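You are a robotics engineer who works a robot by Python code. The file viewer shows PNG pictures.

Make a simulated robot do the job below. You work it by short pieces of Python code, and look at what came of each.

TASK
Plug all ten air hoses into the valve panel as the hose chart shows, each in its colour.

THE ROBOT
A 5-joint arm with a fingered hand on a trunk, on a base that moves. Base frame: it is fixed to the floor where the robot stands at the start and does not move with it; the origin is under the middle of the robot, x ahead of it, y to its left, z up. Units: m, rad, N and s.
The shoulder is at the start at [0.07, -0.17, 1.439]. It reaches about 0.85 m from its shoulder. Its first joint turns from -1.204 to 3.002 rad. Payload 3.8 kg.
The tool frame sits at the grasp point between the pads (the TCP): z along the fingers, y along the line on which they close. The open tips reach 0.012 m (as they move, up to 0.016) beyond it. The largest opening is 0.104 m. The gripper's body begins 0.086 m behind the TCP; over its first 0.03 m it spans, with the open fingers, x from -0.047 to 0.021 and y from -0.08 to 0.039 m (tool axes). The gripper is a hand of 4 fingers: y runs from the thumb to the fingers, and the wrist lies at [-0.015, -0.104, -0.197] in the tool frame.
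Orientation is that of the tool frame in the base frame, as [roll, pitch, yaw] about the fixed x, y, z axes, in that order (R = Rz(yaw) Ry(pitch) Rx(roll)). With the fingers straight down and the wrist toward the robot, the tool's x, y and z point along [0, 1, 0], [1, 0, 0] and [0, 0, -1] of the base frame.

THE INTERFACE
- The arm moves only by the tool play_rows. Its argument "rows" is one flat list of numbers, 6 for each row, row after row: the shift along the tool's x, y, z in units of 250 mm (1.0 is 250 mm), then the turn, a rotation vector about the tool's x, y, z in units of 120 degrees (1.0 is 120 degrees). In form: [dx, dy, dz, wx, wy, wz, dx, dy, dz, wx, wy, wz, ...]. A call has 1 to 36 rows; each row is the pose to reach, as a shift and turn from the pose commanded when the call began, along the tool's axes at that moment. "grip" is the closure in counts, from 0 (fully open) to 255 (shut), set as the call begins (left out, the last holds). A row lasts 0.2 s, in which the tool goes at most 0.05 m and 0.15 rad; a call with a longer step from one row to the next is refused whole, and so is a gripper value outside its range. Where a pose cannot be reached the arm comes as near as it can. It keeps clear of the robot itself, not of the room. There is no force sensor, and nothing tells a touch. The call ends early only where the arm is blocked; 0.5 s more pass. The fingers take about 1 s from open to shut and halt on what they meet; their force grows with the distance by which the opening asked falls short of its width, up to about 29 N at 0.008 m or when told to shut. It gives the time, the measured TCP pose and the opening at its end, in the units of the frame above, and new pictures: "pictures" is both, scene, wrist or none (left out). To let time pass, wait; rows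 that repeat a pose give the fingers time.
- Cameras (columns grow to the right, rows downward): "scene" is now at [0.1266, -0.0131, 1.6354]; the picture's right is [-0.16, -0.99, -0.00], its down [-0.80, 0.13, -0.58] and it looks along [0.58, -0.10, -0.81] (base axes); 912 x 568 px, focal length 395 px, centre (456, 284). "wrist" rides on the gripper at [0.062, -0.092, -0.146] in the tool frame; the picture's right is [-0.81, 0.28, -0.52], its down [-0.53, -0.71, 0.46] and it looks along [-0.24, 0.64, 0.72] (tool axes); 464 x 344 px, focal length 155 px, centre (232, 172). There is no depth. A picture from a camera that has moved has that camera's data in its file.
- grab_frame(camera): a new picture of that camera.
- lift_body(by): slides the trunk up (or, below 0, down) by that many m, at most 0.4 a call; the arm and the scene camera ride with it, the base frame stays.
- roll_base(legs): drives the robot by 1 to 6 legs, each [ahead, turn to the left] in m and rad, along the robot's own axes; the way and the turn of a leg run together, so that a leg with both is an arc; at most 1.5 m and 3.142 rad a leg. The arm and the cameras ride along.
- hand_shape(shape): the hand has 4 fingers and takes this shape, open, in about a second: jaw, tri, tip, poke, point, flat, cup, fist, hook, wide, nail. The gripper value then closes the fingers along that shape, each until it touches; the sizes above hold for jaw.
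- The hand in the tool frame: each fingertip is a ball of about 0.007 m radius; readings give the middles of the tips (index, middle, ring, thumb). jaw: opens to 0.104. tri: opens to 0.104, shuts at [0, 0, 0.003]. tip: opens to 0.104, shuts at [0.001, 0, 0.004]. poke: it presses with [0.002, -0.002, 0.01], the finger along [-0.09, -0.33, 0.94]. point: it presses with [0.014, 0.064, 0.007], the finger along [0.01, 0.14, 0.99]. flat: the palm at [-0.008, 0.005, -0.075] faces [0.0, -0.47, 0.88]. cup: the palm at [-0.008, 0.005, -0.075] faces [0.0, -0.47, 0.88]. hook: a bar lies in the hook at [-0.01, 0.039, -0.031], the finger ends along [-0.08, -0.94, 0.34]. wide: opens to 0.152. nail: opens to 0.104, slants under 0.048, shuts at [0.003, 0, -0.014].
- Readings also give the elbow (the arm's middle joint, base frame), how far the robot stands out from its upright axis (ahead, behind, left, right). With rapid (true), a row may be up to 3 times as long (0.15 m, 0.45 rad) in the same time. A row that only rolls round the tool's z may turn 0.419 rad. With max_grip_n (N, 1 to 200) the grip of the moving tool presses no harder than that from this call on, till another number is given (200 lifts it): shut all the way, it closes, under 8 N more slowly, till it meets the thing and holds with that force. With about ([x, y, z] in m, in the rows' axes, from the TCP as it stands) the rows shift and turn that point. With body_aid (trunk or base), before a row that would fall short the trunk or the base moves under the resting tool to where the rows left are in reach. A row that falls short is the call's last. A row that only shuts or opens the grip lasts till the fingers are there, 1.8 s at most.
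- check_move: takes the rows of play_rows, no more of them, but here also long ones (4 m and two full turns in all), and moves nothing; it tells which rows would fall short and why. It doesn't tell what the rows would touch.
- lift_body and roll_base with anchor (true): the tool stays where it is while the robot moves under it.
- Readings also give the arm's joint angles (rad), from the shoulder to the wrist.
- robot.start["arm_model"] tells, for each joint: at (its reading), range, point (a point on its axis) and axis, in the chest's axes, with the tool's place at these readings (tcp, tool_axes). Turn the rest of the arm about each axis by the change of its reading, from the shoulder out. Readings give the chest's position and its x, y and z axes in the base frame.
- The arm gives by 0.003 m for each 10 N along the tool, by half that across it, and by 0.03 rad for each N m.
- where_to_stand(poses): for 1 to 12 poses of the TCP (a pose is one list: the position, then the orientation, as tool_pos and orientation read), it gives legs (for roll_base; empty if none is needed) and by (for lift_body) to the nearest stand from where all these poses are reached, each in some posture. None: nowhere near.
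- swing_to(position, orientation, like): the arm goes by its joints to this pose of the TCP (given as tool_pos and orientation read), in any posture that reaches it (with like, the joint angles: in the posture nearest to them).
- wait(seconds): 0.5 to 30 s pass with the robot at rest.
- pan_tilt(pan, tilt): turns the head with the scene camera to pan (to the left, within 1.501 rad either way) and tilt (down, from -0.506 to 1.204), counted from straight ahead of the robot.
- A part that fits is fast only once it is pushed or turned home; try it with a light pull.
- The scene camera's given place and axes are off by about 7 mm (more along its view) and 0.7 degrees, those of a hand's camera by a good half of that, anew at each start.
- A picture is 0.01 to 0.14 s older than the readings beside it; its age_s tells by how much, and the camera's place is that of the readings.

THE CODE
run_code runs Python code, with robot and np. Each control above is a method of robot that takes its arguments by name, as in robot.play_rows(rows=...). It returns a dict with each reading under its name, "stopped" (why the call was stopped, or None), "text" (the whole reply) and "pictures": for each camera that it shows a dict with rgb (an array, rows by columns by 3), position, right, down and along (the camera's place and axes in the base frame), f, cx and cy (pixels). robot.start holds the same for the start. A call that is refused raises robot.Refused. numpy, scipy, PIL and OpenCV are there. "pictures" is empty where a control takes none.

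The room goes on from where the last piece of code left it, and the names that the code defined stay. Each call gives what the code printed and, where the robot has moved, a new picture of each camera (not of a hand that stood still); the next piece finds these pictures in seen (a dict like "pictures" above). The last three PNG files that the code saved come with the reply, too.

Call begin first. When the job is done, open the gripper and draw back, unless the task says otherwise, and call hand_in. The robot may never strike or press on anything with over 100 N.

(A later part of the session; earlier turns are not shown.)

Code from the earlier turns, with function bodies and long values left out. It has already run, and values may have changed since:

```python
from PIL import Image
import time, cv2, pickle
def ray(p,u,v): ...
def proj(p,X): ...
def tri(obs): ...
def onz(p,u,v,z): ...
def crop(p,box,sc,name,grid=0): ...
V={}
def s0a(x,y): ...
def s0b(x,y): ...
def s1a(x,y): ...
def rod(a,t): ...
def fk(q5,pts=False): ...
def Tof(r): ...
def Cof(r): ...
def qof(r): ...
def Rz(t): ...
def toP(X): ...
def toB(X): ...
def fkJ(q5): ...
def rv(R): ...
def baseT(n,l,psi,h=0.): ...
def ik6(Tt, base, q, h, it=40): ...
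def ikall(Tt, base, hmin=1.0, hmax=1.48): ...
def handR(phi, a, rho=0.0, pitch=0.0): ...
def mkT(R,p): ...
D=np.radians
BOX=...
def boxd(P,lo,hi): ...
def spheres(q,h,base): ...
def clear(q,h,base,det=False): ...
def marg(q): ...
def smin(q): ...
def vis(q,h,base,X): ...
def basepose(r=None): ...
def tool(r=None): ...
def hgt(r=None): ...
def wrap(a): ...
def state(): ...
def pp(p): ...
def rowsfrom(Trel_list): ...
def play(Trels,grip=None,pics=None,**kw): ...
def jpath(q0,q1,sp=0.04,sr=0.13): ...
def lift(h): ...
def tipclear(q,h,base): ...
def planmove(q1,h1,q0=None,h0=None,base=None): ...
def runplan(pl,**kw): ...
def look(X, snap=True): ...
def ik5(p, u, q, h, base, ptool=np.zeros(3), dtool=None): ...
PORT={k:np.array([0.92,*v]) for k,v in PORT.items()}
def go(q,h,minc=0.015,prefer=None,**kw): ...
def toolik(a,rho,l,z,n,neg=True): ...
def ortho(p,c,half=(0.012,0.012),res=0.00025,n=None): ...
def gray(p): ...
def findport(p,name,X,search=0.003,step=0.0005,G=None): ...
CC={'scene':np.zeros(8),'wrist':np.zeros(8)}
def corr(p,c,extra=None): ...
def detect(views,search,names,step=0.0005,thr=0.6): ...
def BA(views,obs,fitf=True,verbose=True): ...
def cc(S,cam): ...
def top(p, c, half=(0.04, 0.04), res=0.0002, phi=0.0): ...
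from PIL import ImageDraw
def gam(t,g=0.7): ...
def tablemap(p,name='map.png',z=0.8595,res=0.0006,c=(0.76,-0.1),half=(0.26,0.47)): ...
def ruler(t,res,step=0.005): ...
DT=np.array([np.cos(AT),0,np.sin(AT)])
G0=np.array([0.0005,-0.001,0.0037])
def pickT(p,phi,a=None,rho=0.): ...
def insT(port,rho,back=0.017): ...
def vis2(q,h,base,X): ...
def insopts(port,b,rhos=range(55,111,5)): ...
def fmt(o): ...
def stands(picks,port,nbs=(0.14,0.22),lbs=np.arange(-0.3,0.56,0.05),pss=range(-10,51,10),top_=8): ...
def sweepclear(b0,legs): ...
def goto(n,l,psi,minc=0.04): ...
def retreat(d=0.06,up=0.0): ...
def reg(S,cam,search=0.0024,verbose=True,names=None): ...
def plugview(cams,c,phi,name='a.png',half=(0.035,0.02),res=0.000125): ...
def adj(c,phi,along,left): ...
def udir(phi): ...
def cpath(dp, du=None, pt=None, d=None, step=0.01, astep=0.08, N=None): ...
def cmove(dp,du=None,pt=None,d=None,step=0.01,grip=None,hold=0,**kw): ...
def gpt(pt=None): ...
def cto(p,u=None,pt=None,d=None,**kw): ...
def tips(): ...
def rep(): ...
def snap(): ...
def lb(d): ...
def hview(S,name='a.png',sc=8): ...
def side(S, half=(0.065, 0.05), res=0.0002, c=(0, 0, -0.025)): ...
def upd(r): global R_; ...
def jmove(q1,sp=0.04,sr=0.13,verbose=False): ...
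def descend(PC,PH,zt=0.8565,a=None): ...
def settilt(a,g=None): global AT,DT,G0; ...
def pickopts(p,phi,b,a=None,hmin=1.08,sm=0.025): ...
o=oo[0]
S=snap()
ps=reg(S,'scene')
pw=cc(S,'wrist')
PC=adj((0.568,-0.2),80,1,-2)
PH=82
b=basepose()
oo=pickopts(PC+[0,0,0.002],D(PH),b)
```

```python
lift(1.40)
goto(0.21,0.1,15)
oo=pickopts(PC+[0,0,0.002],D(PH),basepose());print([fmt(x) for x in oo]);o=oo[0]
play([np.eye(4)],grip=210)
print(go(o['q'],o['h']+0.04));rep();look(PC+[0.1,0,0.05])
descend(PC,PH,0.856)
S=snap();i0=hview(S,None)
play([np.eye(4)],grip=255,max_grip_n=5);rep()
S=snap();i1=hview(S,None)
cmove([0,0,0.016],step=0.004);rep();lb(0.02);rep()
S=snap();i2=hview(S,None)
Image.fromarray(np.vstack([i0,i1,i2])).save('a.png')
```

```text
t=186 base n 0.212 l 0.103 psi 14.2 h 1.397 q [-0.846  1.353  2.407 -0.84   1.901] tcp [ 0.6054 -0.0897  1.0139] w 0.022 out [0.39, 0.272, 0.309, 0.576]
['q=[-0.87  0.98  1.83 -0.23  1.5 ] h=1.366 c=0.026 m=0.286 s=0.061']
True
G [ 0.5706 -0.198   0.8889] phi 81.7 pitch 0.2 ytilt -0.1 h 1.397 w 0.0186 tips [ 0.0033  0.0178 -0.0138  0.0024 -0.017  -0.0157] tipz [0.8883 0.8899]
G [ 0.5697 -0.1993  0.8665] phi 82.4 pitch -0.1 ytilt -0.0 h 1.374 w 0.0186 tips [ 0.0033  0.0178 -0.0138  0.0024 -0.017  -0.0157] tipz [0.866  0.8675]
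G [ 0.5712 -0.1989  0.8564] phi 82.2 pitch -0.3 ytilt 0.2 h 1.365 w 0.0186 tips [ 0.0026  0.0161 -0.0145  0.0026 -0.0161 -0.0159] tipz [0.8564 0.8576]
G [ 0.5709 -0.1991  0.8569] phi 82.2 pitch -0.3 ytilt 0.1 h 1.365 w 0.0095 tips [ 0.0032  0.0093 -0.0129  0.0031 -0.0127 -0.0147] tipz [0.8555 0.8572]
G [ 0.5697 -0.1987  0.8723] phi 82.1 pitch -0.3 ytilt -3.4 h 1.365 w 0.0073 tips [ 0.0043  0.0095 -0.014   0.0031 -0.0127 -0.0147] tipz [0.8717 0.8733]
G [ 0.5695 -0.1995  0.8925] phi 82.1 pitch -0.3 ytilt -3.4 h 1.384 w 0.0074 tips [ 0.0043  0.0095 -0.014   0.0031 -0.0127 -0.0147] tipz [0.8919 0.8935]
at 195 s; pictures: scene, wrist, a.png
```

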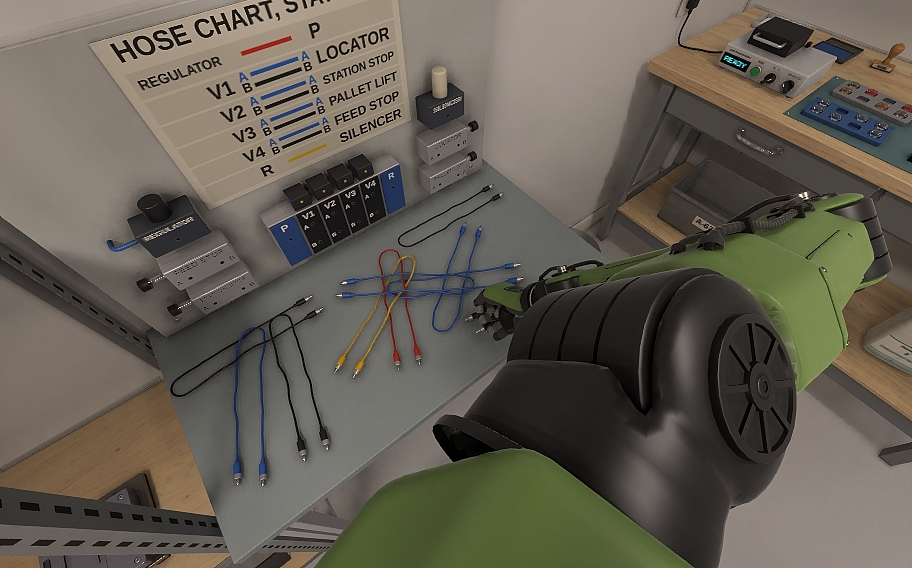

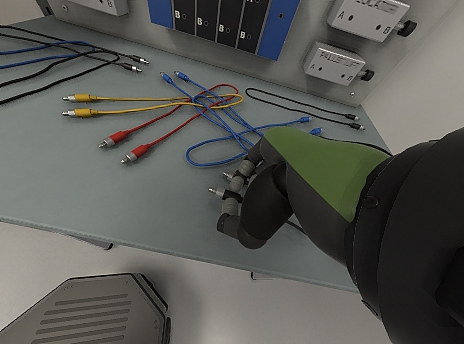

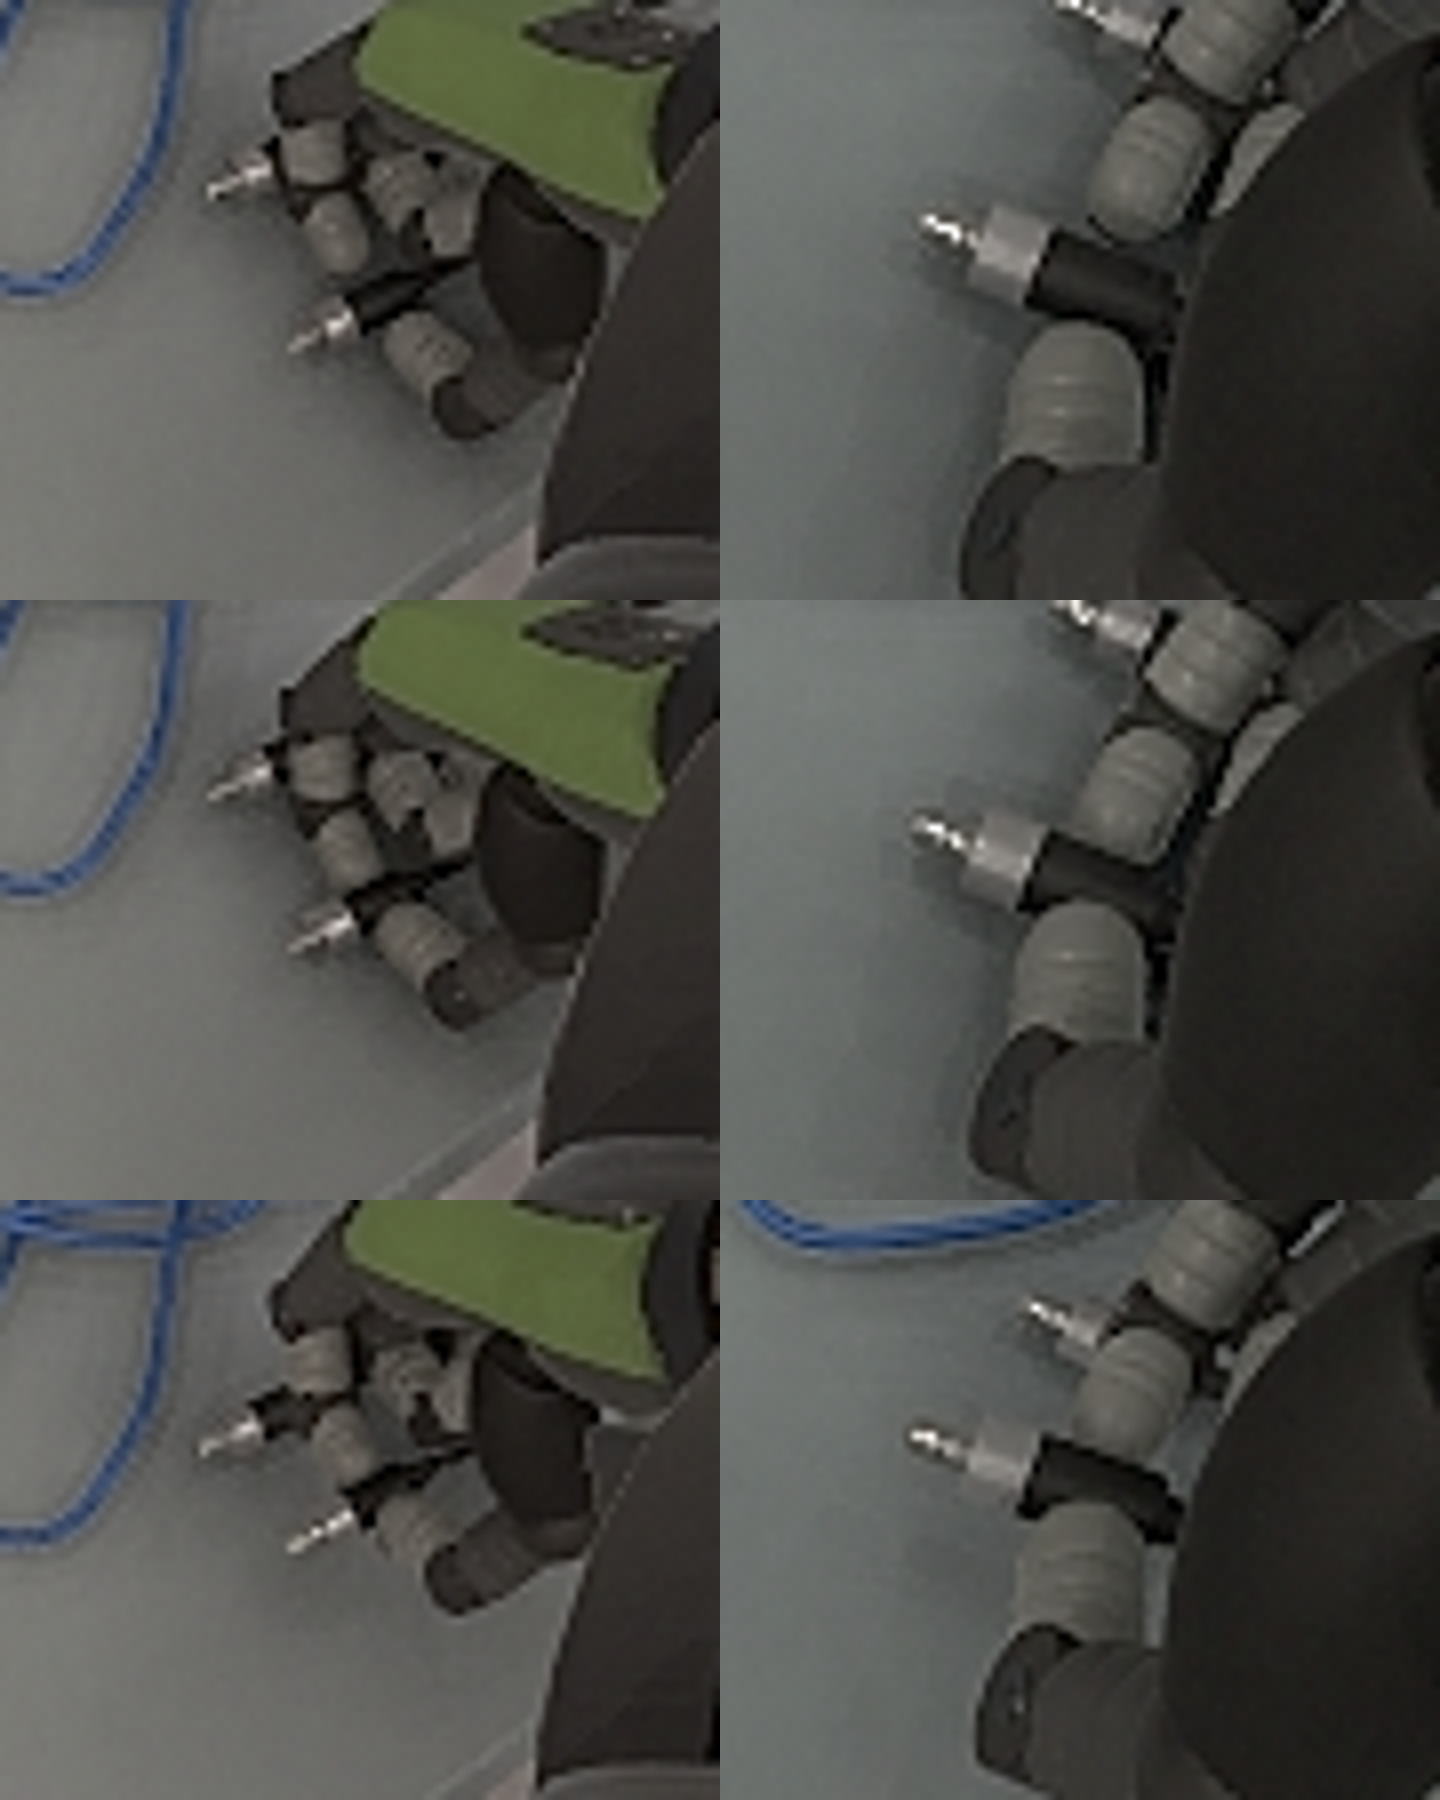

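```python
PL=dict(c=G0.copy(),d=DT.copy())   # plug body centre and direction in the tool frame
def plugworld(S,pl=None):
    pl=pl or PL;T=S['T'];return T[:3,:3]@pl['c']+T[:3,3],T[:3,:3]@pl['d']
def axisview(p,c,d,res=0.0001,srange=(-0.014,0.040),half=0.016,g=0.75,extra=None,outline=True):
    v=c+0.015*d-p['position'];v/=np.linalg.norm(v);e=np.cross(v,d);e/=np.linalg.norm(e)   # e = right in this view
    s=np.arange(srange[1],srange[0],-res);x=np.arange(-half,half,res);Xg,Sg=np.meshgrid(x,s)
    uv=proj(p,c+Sg[...,None]*d+Xg[...,None]*e).astype(np.float32)
    im=Image.fromarray(gam(cv2.remap(p['rgb'],uv[...,0],uv[...,1],cv2.INTER_CUBIC),g));dr=ImageDraw.Draw(im);W,H=im.size
    nrm=np.cross(e,d)
    def px(X):
        X=np.atleast_2d(X);r=X-p['position'];t=((c-p['position'])@nrm)/(r@nrm);Y=p['position']+r*t[:,None]-c
        return np.c_[(Y@e+half)/res,(srange[1]-Y@d)/res]
    if outline:
        th=np.linspace(0,2*np.pi,49);up=nrm if nrm@v<0 else -nrm
        for s0,s1,r in[(-.0095,.0095,.006),(.0095,.0175,.0055),(.0175,.0248,.0027)]:
            for sg in(-1,1):
                a=px(c+np.linspace(s0,s1,int((s1-s0)/0.001))[:,None]*d+sg*r*e)
                for k in a: dr.ellipse([k[0]-1,k[1]-1,k[0]+1,k[1]+1],fill=(0,255,0))
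        for s1,r in[(.0095,.006),(.0175,.0055)]:
            t=np.linspace(0,np.pi,13)
            for k in px(c+s1*d+r*(np.cos(t)[:,None]*e+np.sin(t)[:,None]*up)): dr.ellipse([k[0]-1,k[1]-1,k[0]+1,k[1]+1],fill=(0,255,0))
        w=np.cross(e,v);w=w if w@d>0 else -w;t=np.linspace(0,np.pi,9)
        for k in px(c+0.0248*d+0.0027*(np.cos(t)[:,None]*e+np.sin(t)[:,None]*w)): dr.ellipse([k[0]-1,k[1]-1,k[0]+1,k[1]+1],fill=(0,255,0))
    if extra is not None:
        for k in px(extra): dr.ellipse([k[0]-1,k[1]-1,k[0]+1,k[1]+1],fill=(255,0,255))
    for k in range(-30,60,5):
        y=(srange[1]-k*1e-3)/res;xx=(k*1e-3+half)/res
        if 0<y<H: dr.line([(0,y),(6,y)],fill=(255,255,0));dr.text((8,y-5),str(k),fill=(255,255,0))
        if 0<xx<W: dr.line([(xx,0),(xx,6)],fill=(255,255,0));dr.text((xx-4,8),str(k),fill=(255,255,0))
    return np.array(im),e
def pv(S,cams=None,name='a.png',**kw):
    c,d=plugworld(S);cams=cams or [cc(S,'wrist'),cc(S,'scene')]
    im=np.hstack([axisview(p,c,d,**kw)[0] for p in cams])
    if name: Image.fromarray(im).save(name)
    return im
ims=[pv(S,name=None)]
lb(0.03);upd(robot.wait(seconds=5));rep();ims.append(pv(snap(),name=None))
play([np.eye(4)]*5,grip=255,max_grip_n=10);rep();ims.append(pv(snap(),name=None))
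upd(robot.wait(seconds=5));rep();ims.append(pv(snap(),name=None))
Image.fromarray(np.vstack([np.hstack(ims[:2]),np.hstack(ims[2:])])).save('a.png')
```

```text
G [ 0.5697 -0.1997  0.9226] phi 82.1 pitch -0.3 ytilt -3.4 h 1.415 w 0.0074 tips [ 0.0043  0.0095 -0.014   0.0031 -0.0127 -0.0147] tipz [0.922  0.9236]
G [ 0.5697 -0.1997  0.9226] phi 82.1 pitch -0.3 ytilt -3.4 h 1.415 w 0.0058 tips [ 0.0047  0.0082 -0.0126  0.0031 -0.0127 -0.0147] tipz [0.9209 0.9236]
G [ 0.5697 -0.1997  0.9226] phi 82.1 pitch -0.3 ytilt -3.4 h 1.415 w 0.0058 tips [ 0.0047  0.0082 -0.0126  0.0031 -0.0127 -0.0147] tipz [0.9209 0.9236]
at 207 s; pictures: scene, wrist, a.png
```

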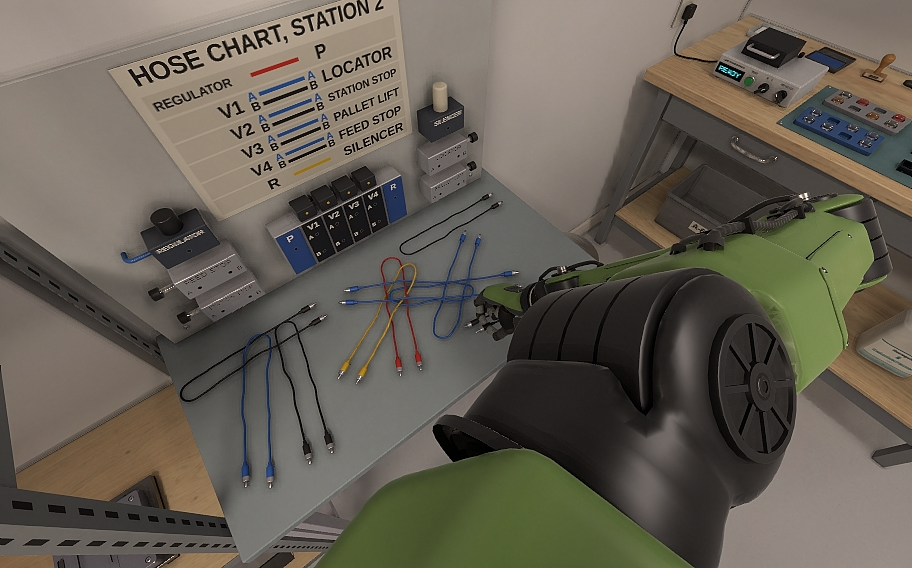

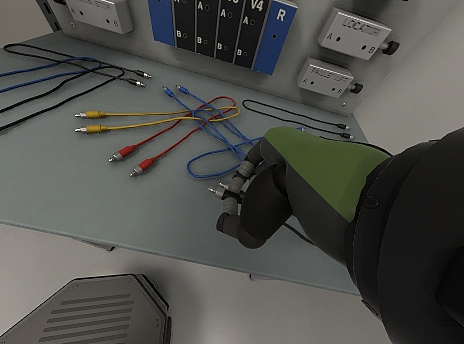

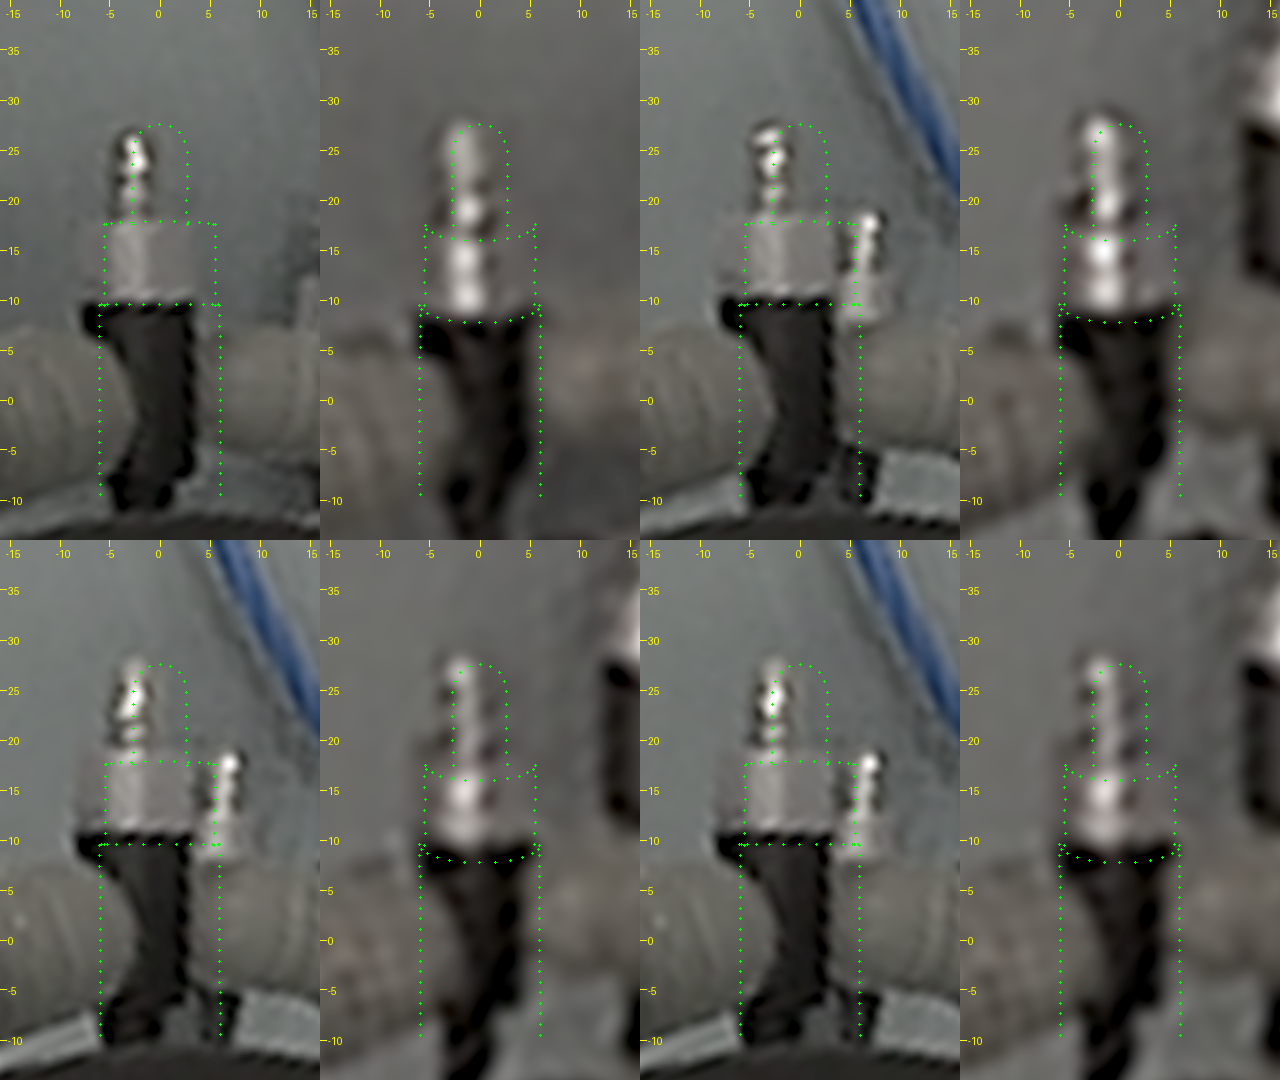

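```python
crop(corr(pp(V['s1']),CC['scene']),(0,0,1,1),1,None)
im=ortho(corr(pp(V['s1']),CC['scene']),np.array([0.9155,-0.1,1.05]),(0.42,0.2),0.0005);im=Image.fromarray(gam(im));d=ImageDraw.Draw(im)
for z in np.arange(0.9,1.25,0.05): y=(1.25-z)/0.0005;d.line([(0,y),(1680,y)],fill=(255,255,0));d.text((2,y-10),'%.2f'%z,fill=(255,255,0))
for l in np.arange(-0.5,0.31,0.05): x=(0.32-l)/0.0005;d.line([(x,0),(x,15)],fill=(255,255,0));d.text((x,16),'%.2f'%l,fill=(255,255,0))
im.save('a.png')
```

```text
at 207 s; pictures: a.png
```

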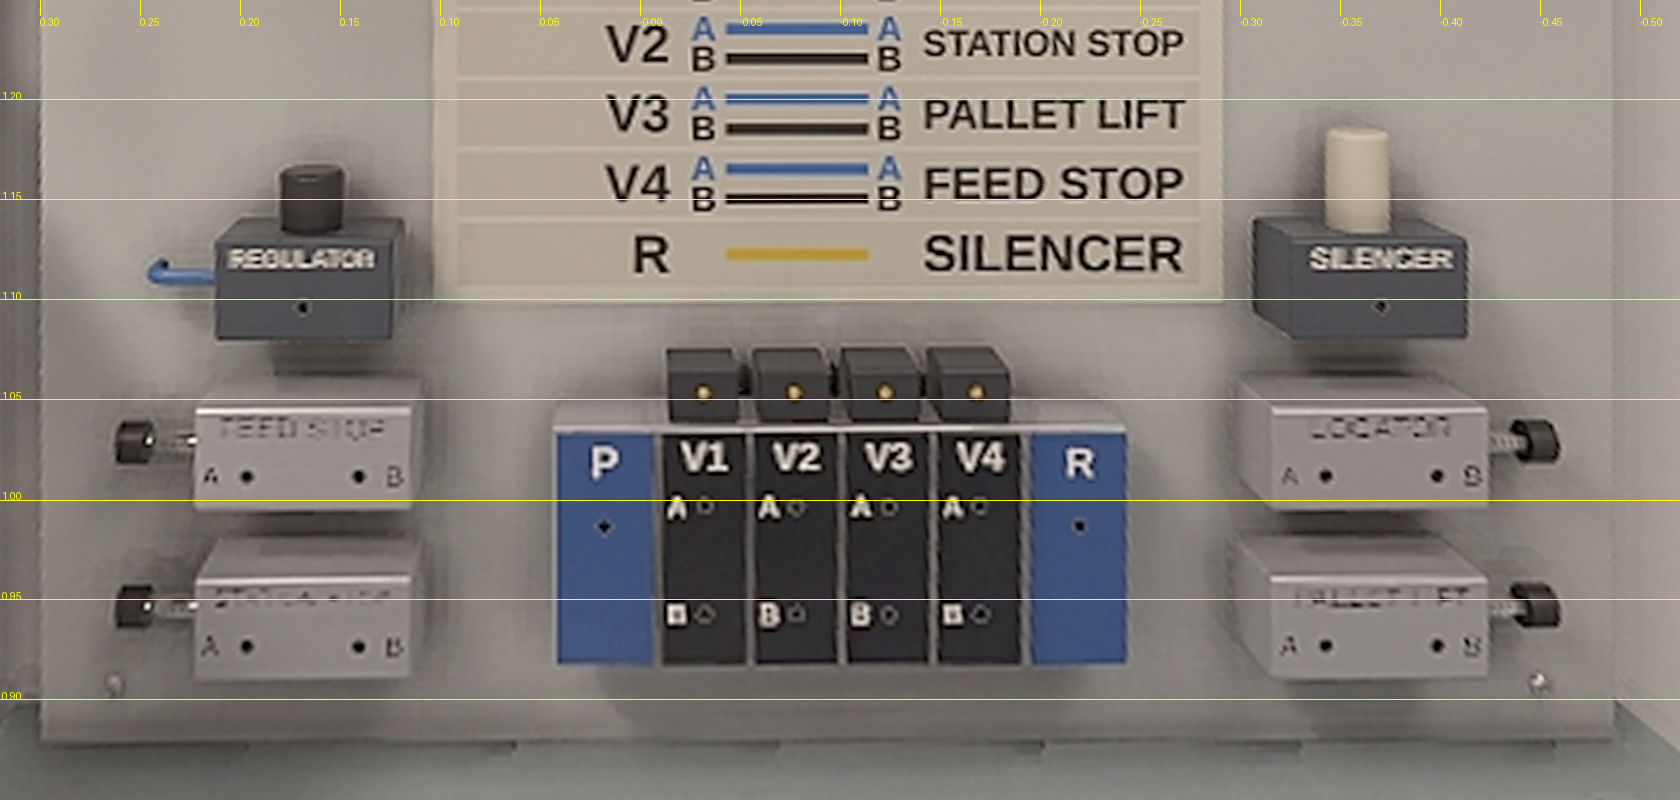

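```python
for k in('valve','lcyl','rcyl'): BOX.pop(k)
BOX.update({'valve':([0.9153,-0.244,0.917],[0.98,0.043,1.037]),'sol':([0.92,-0.19,1.03],[0.98,-0.012,1.07]),
'lcyl':([0.9147,0.114,0.91],[0.98,0.224,1.047]),'lrod':([0.927,0.22,0.925],[0.96,0.275,1.035]),'reg':([0.915,0.124,1.08],[0.98,0.214,1.13]),'knob':([0.922,0.15,1.13],[0.96,0.188,1.163]),
'rcyl':([0.916,-0.425,0.91],[0.98,-0.315,1.047]),'rrod':([0.928,-0.476,0.925],[0.96,-0.42,1.035]),'sil':([0.916,-0.415,1.08],[0.98,-0.325,1.13]),'siltop':([0.923,-0.388,1.13],[0.96,-0.352,1.186])})
HS=np.array([[0.066,-0.104,-0.159,0.026],[0.03,-0.09,-0.16,0.016],[-0.015,-0.0714,-0.153,0.040],[-0.015,-0.1045,-0.197,0.05],[-0.012,-0.035,-0.115,0.032],[-0.012,0.01,-0.09,0.03],[0.005,-0.04,-0.075,0.018]])
FS=np.array([[0.003,-0.012,-0.015,0.0075],[0.003,-0.025,-0.017,0.0075],[0.004,-0.039,-0.021,0.01],[0.005,-0.042,-0.04,0.01],[0.005,-0.043,-0.055,0.012],[0.004,0.01,-0.014,0.007],[0.005,0.025,-0.016,0.008],[0.006,0.042,-0.037,0.008],[0.008,0.033,-0.06,0.009],[-0.009,0.002,-0.031,0.008],[-0.009,0.016,-0.031,0.008],[-0.009,-0.004,-0.047,0.007],[-0.009,0.03,-0.031,0.008],[-0.025,0,-0.038,0.008],[-0.025,0.015,-0.037,0.008],[-0.025,-0.007,-0.055,0.007],[-0.026,0.028,-0.036,0.008]])
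BL=np.array([b[0] for b in BOX.values()]);BH=np.array([b[1] for b in BOX.values()]);BN=list(BOX)
def boxall(P):
    d=np.maximum(BL[:,None]-P[None],P[None]-BH[:,None]);return np.linalg.norm(np.maximum(d,0),axis=-1)+np.minimum(d.max(-1),0)
def clear(q,h,base,det=False):
    S=spheres(q,h,base);d=boxall(S[:,:3])-S[:,3];i,j=np.unravel_index(d.argmin(),d.shape)
    return (round(float(d[i,j]),4),BN[i],int(j)) if det else float(d[i,j])
def tipclear(q,h,base):
    T=baseT(*base,h)@fk(q);P=np.vstack([FS[:,:3],G0+0.028*DT])@T[:3,:3].T+T[:3,3]
    return float((boxall(P)-np.r_[FS[:,3],0.003]).min())
def insopts(port,b,rhos=range(45,111,5),cm=0.004):
    out=[]
    for rho in rhos:
        for q,h in ikall(insT(port,D(rho),0.017),b,1.06,1.45):
            if q[4]<0 and q[1]>1.2 and marg(q)>0.07 and smin(q)>0.045:
                c=clear(q,h,b)
                if c>cm: out.append(dict(rho=rho,q=q,h=h,c=c,vis=vis2(q,h,b,PORT[port]),m=marg(q),s=smin(q)))
    return out
b=basepose()
for port in('V1B','V3B','PB','LB'):
    for ps in(0,10,20,30,40):
        for o_ in insopts(port,(b[0],b[1],D(ps))): print(port,ps,fmt(o_))
```

```text
V1B 20 rho=55 q=[-1.    2.49  1.5   0.34 -1.57] h=1.216 c=0.018 vis=-10.155 m=0.078 s=0.092
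V1B 20 rho=60 q=[-0.89  2.43  1.51  0.43 -1.58] h=1.174 c=0.017 vis=-14.691 m=0.135 s=0.086
V1B 20 rho=65 q=[-0.79  2.38  1.51  0.52 -1.57] h=1.13 c=0.01 vis=-19.234 m=0.183 s=0.076
V1B 30 rho=60 q=[-1.03  2.14  1.48  0.29 -1.73] h=1.272 c=0.017 vis=-9.973 m=0.12 s=0.1
V1B 30 rho=65 q=[-0.96  2.08  1.49  0.35 -1.75] h=1.25 c=0.01 vis=-12.339 m=0.195 s=0.099
V1B 40 rho=65 q=[-1.02  1.8   1.4   0.33 -1.89] h=1.317 c=0.01 vis=-9.332 m=0.128 s=0.102
V3B 20 rho=55 q=[-1.06  2.3   1.34  0.45 -1.77] h=1.245 c=0.017 vis=-10.529 m=0.087 s=0.091
V3B 20 rho=60 q=[-0.98  2.25  1.34  0.54 -1.78] h=1.213 c=0.017 vis=-12.819 m=0.173 s=0.087
V3B 20 rho=65 q=[-0.9   2.2   1.33  0.63 -1.77] h=1.18 c=0.017 vis=-13.346 m=0.255 s=0.082
V3B 20 rho=70 q=[-0.82  2.16  1.32  0.72 -1.76] h=1.145 c=0.017 vis=-11.757 m=0.337 s=0.075
V3B 20 rho=75 q=[-0.73  2.13  1.29  0.82 -1.73] h=1.106 c=0.017 vis=-8.72 m=0.423 s=0.065
V3B 30 rho=60 q=[-1.07  1.98  1.29  0.46 -1.9 ] h=1.288 c=0.017 vis=-9.209 m=0.084 s=0.095
V3B 30 rho=65 q=[-1.    1.93  1.27  0.55 -1.91] h=1.269 c=0.017 vis=-9.768 m=0.15 s=0.093
V3B 30 rho=70 q=[-0.94  1.88  1.25  0.63 -1.92] h=1.25 c=0.017 vis=-9.194 m=0.213 s=0.092
V3B 30 rho=75 q=[-0.88  1.83  1.23  0.72 -1.92] h=1.23 c=0.017 vis=-7.623 m=0.275 s=0.09
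V3B 30 rho=80 q=[-0.81  1.79  1.21  0.8  -1.91] h=1.21 c=0.014 vis=-5.396 m=0.337 s=0.089
V3B 30 rho=85 q=[-0.75  1.75  1.18  0.88 -1.89] h=1.19 c=0.011 vis=-2.796 m=0.4 s=0.087
V3B 30 rho=90 q=[-0.69  1.72  1.16  0.96 -1.87] h=1.169 c=0.009 vis=-0.018 m=0.464 s=0.085
V3B 40 rho=65 q=[-1.05  1.67  1.16  0.56 -2.02] h=1.324 c=0.017 vis=-7.559 m=0.107 s=0.096
V3B 40 rho=70 q=[-0.99  1.62  1.13  0.65 -2.03] h=1.311 c=0.017 vis=-7.041 m=0.165 s=0.095
V3B 40 rho=75 q=[-0.93  1.58  1.09  0.75 -2.04] h=1.298 c=0.017 vis=-5.753 m=0.222 s=0.095
V3B 40 rho=80 q=[-0.87  1.54  1.05  0.84 -2.04] h=1.284 c=0.014 vis=-3.889 m=0.278 s=0.095
V3B 40 rho=85 q=[-0.82  1.5   1.01  0.93 -2.03] h=1.269 c=0.011 vis=-1.651 m=0.335 s=0.094
V3B 40 rho=90 q=[-0.76  1.47  0.97  1.02 -2.01] h=1.255 c=0.009 vis=0.804 m=0.392 s=0.094
at 207 s; pictures: none, as the robot has not moved
```

```python
def insopts(port,b,rhos=range(45,111,5),cm=0.004):
    out=[]
    for rho in rhos:
        for q,h in ikall(insT(port,D(rho),0.017),b,1.06,1.45):
            if q[4]<0 and q[1]>1.2 and marg(q)>0.07 and smin(q)>0.045:
                c=clear(q,h,b)
                if c>cm:
                    T=baseT(*b,h)@fk(q)
                    out.append(dict(rho=rho,q=q,h=h,c=c,vis=vis2(q,h,b,PORT[port]+[0.008,0,0]),m=marg(q),s=smin(q)))
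    return out
def insstands(port,n=0.23,k=10):
    res=[]
    for dl in np.arange(0.1,0.56,0.05):
        for ps in range(-10,51,10):
            b=(n,PORT[port][1]+dl,D(ps))
            for o_ in insopts(port,b): res.append((o_['vis'],round(b[1],2),ps,o_))
    res.sort(key=lambda r:-r[0])
    for r_ in res[:k]: print(port,r_[1],r_[2],fmt(r_[3]))
insstands('V1B');insstands('V2B',k=4);insstands('PB',k=4);insstands('SB',k=4)
```

```text
V1B 0.37 20 rho=65 q=[-0.99  2.    0.8   1.11 -1.99] h=1.157 c=0.01 vis=5.932 m=0.165 s=0.053
V1B 0.37 30 rho=65 q=[-1.05  1.75  0.71  1.1  -2.09] h=1.222 c=0.01 vis=4.898 m=0.106 s=0.061
V1B 0.37 40 rho=65 q=[-1.07  1.54  0.54  1.18 -2.16] h=1.249 c=0.01 vis=4.123 m=0.086 s=0.057
V1B 0.32 50 rho=65 q=[-1.06  1.33  0.59  1.05 -2.21] h=1.317 c=0.01 vis=1.835 m=0.092 s=0.072
V1B 0.32 20 rho=65 q=[-0.98  2.02  1.03  0.89 -1.97] h=1.197 c=0.01 vis=1.468 m=0.173 s=0.072
V1B 0.32 40 rho=65 q=[-1.06  1.54  0.8   0.93 -2.15] h=1.301 c=0.01 vis=1.319 m=0.087 s=0.079
V1B 0.37 20 rho=60 q=[-1.06  2.02  0.86  0.97 -2.02] h=1.197 c=0.017 vis=1.02 m=0.094 s=0.062
V1B 0.32 30 rho=65 q=[-1.04  1.77  0.94  0.87 -2.08] h=1.263 c=0.01 vis=0.961 m=0.11 s=0.079
V1B 0.32 10 rho=60 q=[-0.92  2.32  1.06  0.93 -1.85] h=1.117 c=0.017 vis=0.196 m=0.229 s=0.054
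V1B 0.27 50 rho=65 q=[-1.06  1.35  0.81  0.83 -2.19] h=1.355 c=0.01 vis=-1.174 m=0.093 s=0.087
V2B 0.32 20 rho=65 q=[-0.99  2.    0.8   1.11 -1.99] h=1.157 c=0.01 vis=5.93 m=0.165 s=0.053
V2B 0.32 30 rho=65 q=[-1.05  1.75  0.71  1.09 -2.09] h=1.222 c=0.01 vis=4.898 m=0.106 s=0.061
V2B 0.32 40 rho=65 q=[-1.07  1.54  0.54  1.18 -2.16] h=1.249 c=0.01 vis=4.122 m=0.086 s=0.057
V2B 0.27 50 rho=65 q=[-1.06  1.33  0.59  1.05 -2.21] h=1.317 c=0.01 vis=1.835 m=0.092 s=0.072
PB -0.2 30 rho=110 q=[-0.46  1.52  1.22  1.06 -1.8 ] h=1.116 c=0.015 vis=11.61 m=0.689 s=0.094
PB -0.2 30 rho=105 q=[-0.52  1.56  1.24  1.01 -1.83] h=1.131 c=0.02 vis=11.271 m=0.627 s=0.095
PB -0.15 30 rho=110 q=[-0.46  1.52  1.04  1.24 -1.8 ] h=1.107 c=0.015 vis=10.995 m=0.688 s=0.087
PB -0.1 30 rho=110 q=[-0.44  1.55  0.84  1.44 -1.76] h=1.072 c=0.015 vis=10.985 m=0.564 s=0.067
SB 0.49 20 rho=75 q=[-0.83  1.98  0.95  1.12 -1.91] h=1.109 c=0.004 vis=9.056 m=0.321 s=0.057
SB 0.44 20 rho=75 q=[-0.82  2.    1.15  0.93 -1.88] h=1.136 c=0.004 vis=6.276 m=0.334 s=0.072
SB 0.49 20 rho=70 q=[-0.91  1.99  0.99  1.   -1.95] h=1.148 c=0.016 vis=6.184 m=0.244 s=0.066
SB 0.44 30 rho=75 q=[-0.92  1.73  1.05  0.89 -2.03] h=1.228 c=0.004 vis=5.252 m=0.235 s=0.086
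at 207 s; pictures: none, as the robot has not moved
```

```python
cmove([0,0,-0.016],step=0.008);lb(0.858-gpt()[2]);rep()
play([np.eye(4)],grip=205);lb(0.03);rep()
lift(1.45)
settilt(30)
insstands('V1B',k=12)
res=stands([(PC+[0,0,0.002],PH)],'V1B',nbs=(0.22,),lbs=np.arange(0.15,0.4,0.04),pss=range(0,41,5))
```

```text
G [ 0.5697 -0.1997  0.8588] phi 82.2 pitch -0.1 ytilt -0.2 h 1.364 w 0.0060 tips [ 0.0047  0.0082 -0.0126  0.0031 -0.0127 -0.0147] tipz [0.8576 0.8591]
G [ 0.5708 -0.1994  0.8888] phi 82.2 pitch -0.1 ytilt -0.2 h 1.393 w 0.0210 tips [ 0.003   0.0161 -0.0145  0.0031 -0.0168 -0.0152] tipz [0.8888 0.8896]
V1B 0.27 20 rho=95 q=[-0.54  1.81  1.21  0.97 -1.68] h=1.087 c=0.009 vis=12.682 m=0.609 s=0.067
V1B 0.32 20 rho=90 q=[-0.62  1.83  1.04  1.09 -1.73] h=1.09 c=0.01 vis=11.834 m=0.535 s=0.059
V1B 0.27 20 rho=90 q=[-0.62  1.83  1.24  0.9  -1.73] h=1.116 c=0.01 vis=11.827 m=0.536 s=0.074
V1B 0.12 30 rho=110 q=[-0.48  1.45  1.47  0.67 -1.75] h=1.173 c=0.009 vis=11.517 m=0.675 s=0.108
V1B 0.32 20 rho=85 q=[-0.69  1.85  1.07  1.   -1.79] h=1.124 c=0.013 vis=11.188 m=0.46 s=0.068
V1B 0.37 20 rho=80 q=[-0.76  1.87  0.87  1.14 -1.83] h=1.11 c=0.013 vis=10.72 m=0.396 s=0.053
V1B 0.32 20 rho=80 q=[-0.76  1.86  1.1   0.91 -1.84] h=1.153 c=0.013 vis=10.623 m=0.392 s=0.074
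V1B 0.17 30 rho=110 q=[-0.5   1.42  1.31  0.84 -1.79] h=1.189 c=0.009 vis=10.378 m=0.653 s=0.109
V1B 0.17 30 rho=105 q=[-0.55  1.47  1.33  0.78 -1.82] h=1.199 c=0.009 vis=10.163 m=0.602 s=0.107
V1B 0.22 20 rho=95 q=[-0.52  1.84  1.39  0.81 -1.64] h=1.088 c=0.009 vis=10.159 m=0.63 s=0.072
V1B 0.12 30 rho=105 q=[-0.53  1.51  1.5   0.62 -1.77] h=1.182 c=0.009 vis=10.127 m=0.626 s=0.107
V1B 0.37 20 rho=75 q=[-0.83  1.88  0.92  1.02 -1.89] h=1.147 c=0.016 vis=10.043 m=0.325 s=0.062
3.83 n 0.22 l 0.31 psi 25 | q=[-0.77  0.94  0.64  0.94  1.7 ] h=1.376 c=0.036 m=0.383 s=0.09 ||  4 rho=80 q=[-0.8   1.76  1.04  0.9  -1.89] h=1.191 c=0.013 vis=9.182 m=0.357 s=0.079
3.83 n 0.22 l 0.31 psi 30 | q=[-0.72  0.87  0.42  1.08  1.69] h=1.381 c=0.036 m=0.388 s=0.079 ||  4 rho=90 q=[-0.71  1.58  0.89  1.1  -1.89] h=1.192 c=0.01 vis=8.281 m=0.442 s=0.079
3.77 n 0.22 l 0.27 psi 25 | q=[-0.77  0.89  0.78  0.8   1.65] h=1.405 c=0.036 m=0.382 s=0.088 ||  3 rho=80 q=[-0.79  1.77  1.19  0.75 -1.87] h=1.205 c=0.013 vis=9.082 m=0.363 s=0.088
3.72 n 0.22 l 0.23 psi 25 | q=[-0.77  0.84  0.91  0.67  1.6 ] h=1.427 c=0.036 m=0.382 s=0.083 ||  3 rho=90 q=[-0.66  1.73  1.28  0.78 -1.79] h=1.171 c=0.01 vis=10.009 m=0.49 s=0.089
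3.65 n 0.22 l 0.27 psi 30 | q=[-0.71  0.81  0.56  0.93  1.63] h=1.418 c=0.036 m=0.439 s=0.076 ||  3 rho=90 q=[-0.71  1.58  1.05  0.94 -1.9 ] h=1.215 c=0.01 vis=8.394 m=0.439 s=0.09
3.58 n 0.22 l 0.31 psi 20 | q=[-0.81  1.03  0.82  0.83  1.72] h=1.362 c=0.036 m=0.343 s=0.1 ||  3 rho=80 q=[-0.74  1.9   1.1   0.92 -1.8 ] h=1.135 c=0.013 vis=10.159 m=0.41 s=0.069
3.54 n 0.22 l 0.35 psi 25 | q=[-0.77  1.    0.48  1.1   1.76] h=1.334 c=0.036 m=0.383 s=0.086 ||  3 rho=80 q=[-0.79  1.76  0.87  1.07 -1.89] h=1.162 c=0.013 vis=9.187 m=0.357 s=0.065
3.49 n 0.22 l 0.27 psi 20 | q=[-0.81  0.98  0.96  0.69  1.68] h=1.386 c=0.036 m=0.339 s=0.099 ||  2 rho=80 q=[-0.73  1.92  1.24  0.77 -1.78] h=1.148 c=0.013 vis=7.713 m=0.42 s=0.078
at 213 s; pictures: scene, wrist
```

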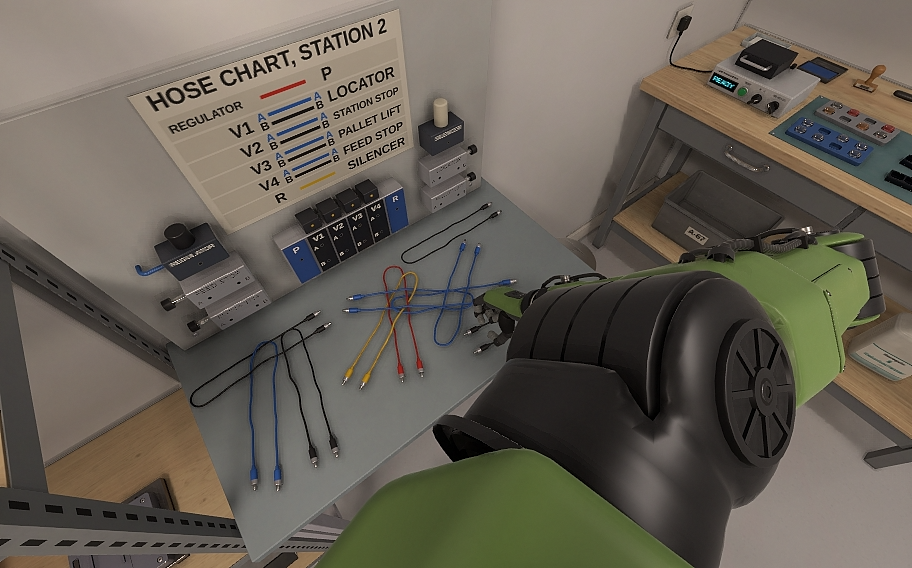

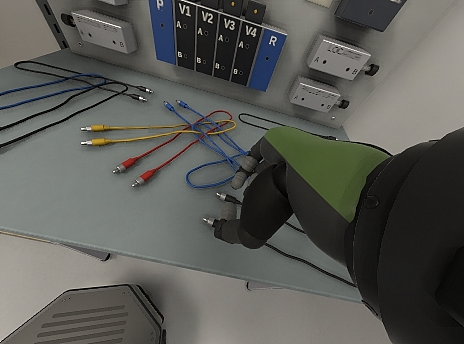

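```python
S=snap();i0=plugview([reg(S,'scene'),cc(S,'wrist')],PC,PH,None)
goto(0.22,0.28,22)
oo=pickopts(PC+[0,0,0.002],D(PH),basepose());print([fmt(x) for x in oo]);o=oo[0]
play([np.eye(4)],grip=210)
print(go(o['q'],o['h']+0.04));rep();look([0.8,-0.1,0.9])
S=snap();i1=plugview([cc(S,'wrist')],PC,PH,None)
Image.fromarray(np.hstack([i0,i1])).save('a.png')
```

```text
scene ['P', 'R', 'FA', 'FB', 'SA', 'SB', 'LA', 'LB', 'V1A', 'V1B', 'V2A', 'V2B', 'V3A', 'V3B', 'V4A', 'V4B'] raw off mm [0.24 1.05] pose [ 0.  -0.  -0.  -0.5  0.5 -0.4] rms 0.08
t=224 base n 0.210 l 0.280 psi 23.6 h 1.452 q [-0.869  0.993  1.834 -0.234  1.499] tcp [0.6146 0.0396 0.9306] w 0.021 out [0.331, 0.272, 0.309, 0.527]
['q=[-0.78  0.94  0.81  0.79  1.69] h=1.39 c=0.036 m=0.37 s=0.093']
True
G [ 0.5704 -0.1992  0.8988] phi 82.2 pitch 0.1 ytilt 0.1 h 1.430 w 0.0182 tips [ 0.0028  0.0173 -0.0134  0.0037 -0.0165 -0.0144] tipz [0.8979 0.8992]
at 228 s; pictures: scene, wrist, a.png
```

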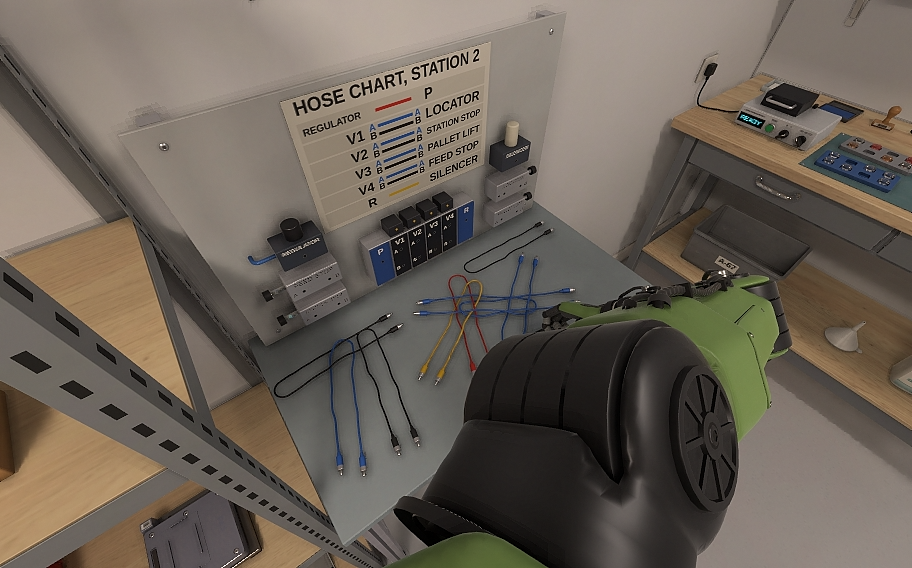

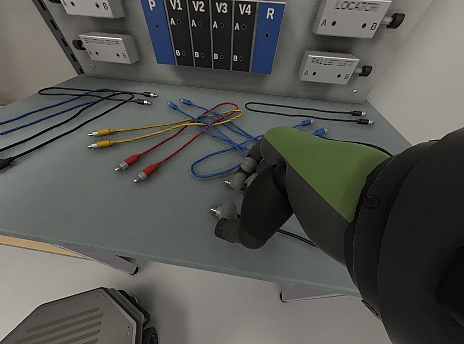

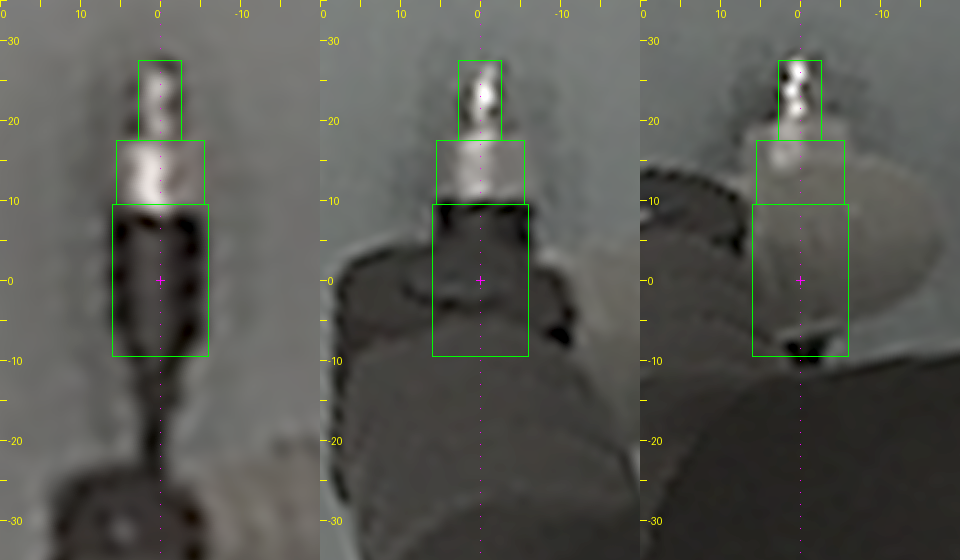

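```python
G0=np.array([0.0036,-0.0012,-0.014]);PL=dict(c=G0.copy(),d=DT.copy())
def wv(S,sc=7,box=(190,160,270,230)): return np.array(crop(gam(S['wrist']['rgb'],0.8),box,sc,None))
descend(PC,PH,0.856)
S=snap();i0=wv(S)
play([np.eye(4)],grip=255,max_grip_n=5);rep()
S=snap();i1=wv(S)
cmove([0,0,0.016],step=0.004);rep();lb(0.02);rep()
S=snap();i2=wv(S)
Image.fromarray(np.hstack([i0,i1,i2])).save('a.png')
```

```text
G [ 0.5692 -0.1996  0.8676] phi 82.3 pitch 0.2 ytilt 0.1 h 1.399 w 0.0182 tips [ 0.0028  0.0173 -0.0134  0.0037 -0.0165 -0.0144] tipz [0.8667 0.868 ]
G [ 0.571  -0.1998  0.8576] phi 82.1 pitch 0.0 ytilt 0.2 h 1.388 w 0.0182 tips [ 0.0034  0.016  -0.014   0.0037 -0.0165 -0.0144] tipz [0.8576 0.858 ]
G [ 0.5712 -0.1996  0.8576] phi 82.1 pitch 0.0 ytilt 0.2 h 1.388 w 0.0095 tips [ 0.0041  0.0098 -0.0126  0.0033 -0.0135 -0.016 ] tipz [0.8567 0.8592]
G [ 0.5719 -0.2012  0.8715] phi 82.2 pitch 0.2 ytilt -5.8 h 1.388 w 0.0073 tips [ 0.0028  0.0096 -0.0142  0.0033 -0.0135 -0.016 ] tipz [0.8701 0.8743]
G [ 0.5703 -0.2016  0.8919] phi 82.1 pitch 0.2 ytilt -5.7 h 1.409 w 0.0073 tips [ 0.0028  0.0096 -0.0142  0.0033 -0.0135 -0.016 ] tipz [0.8906 0.8947]
at 234 s; pictures: scene, wrist, a.png
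```

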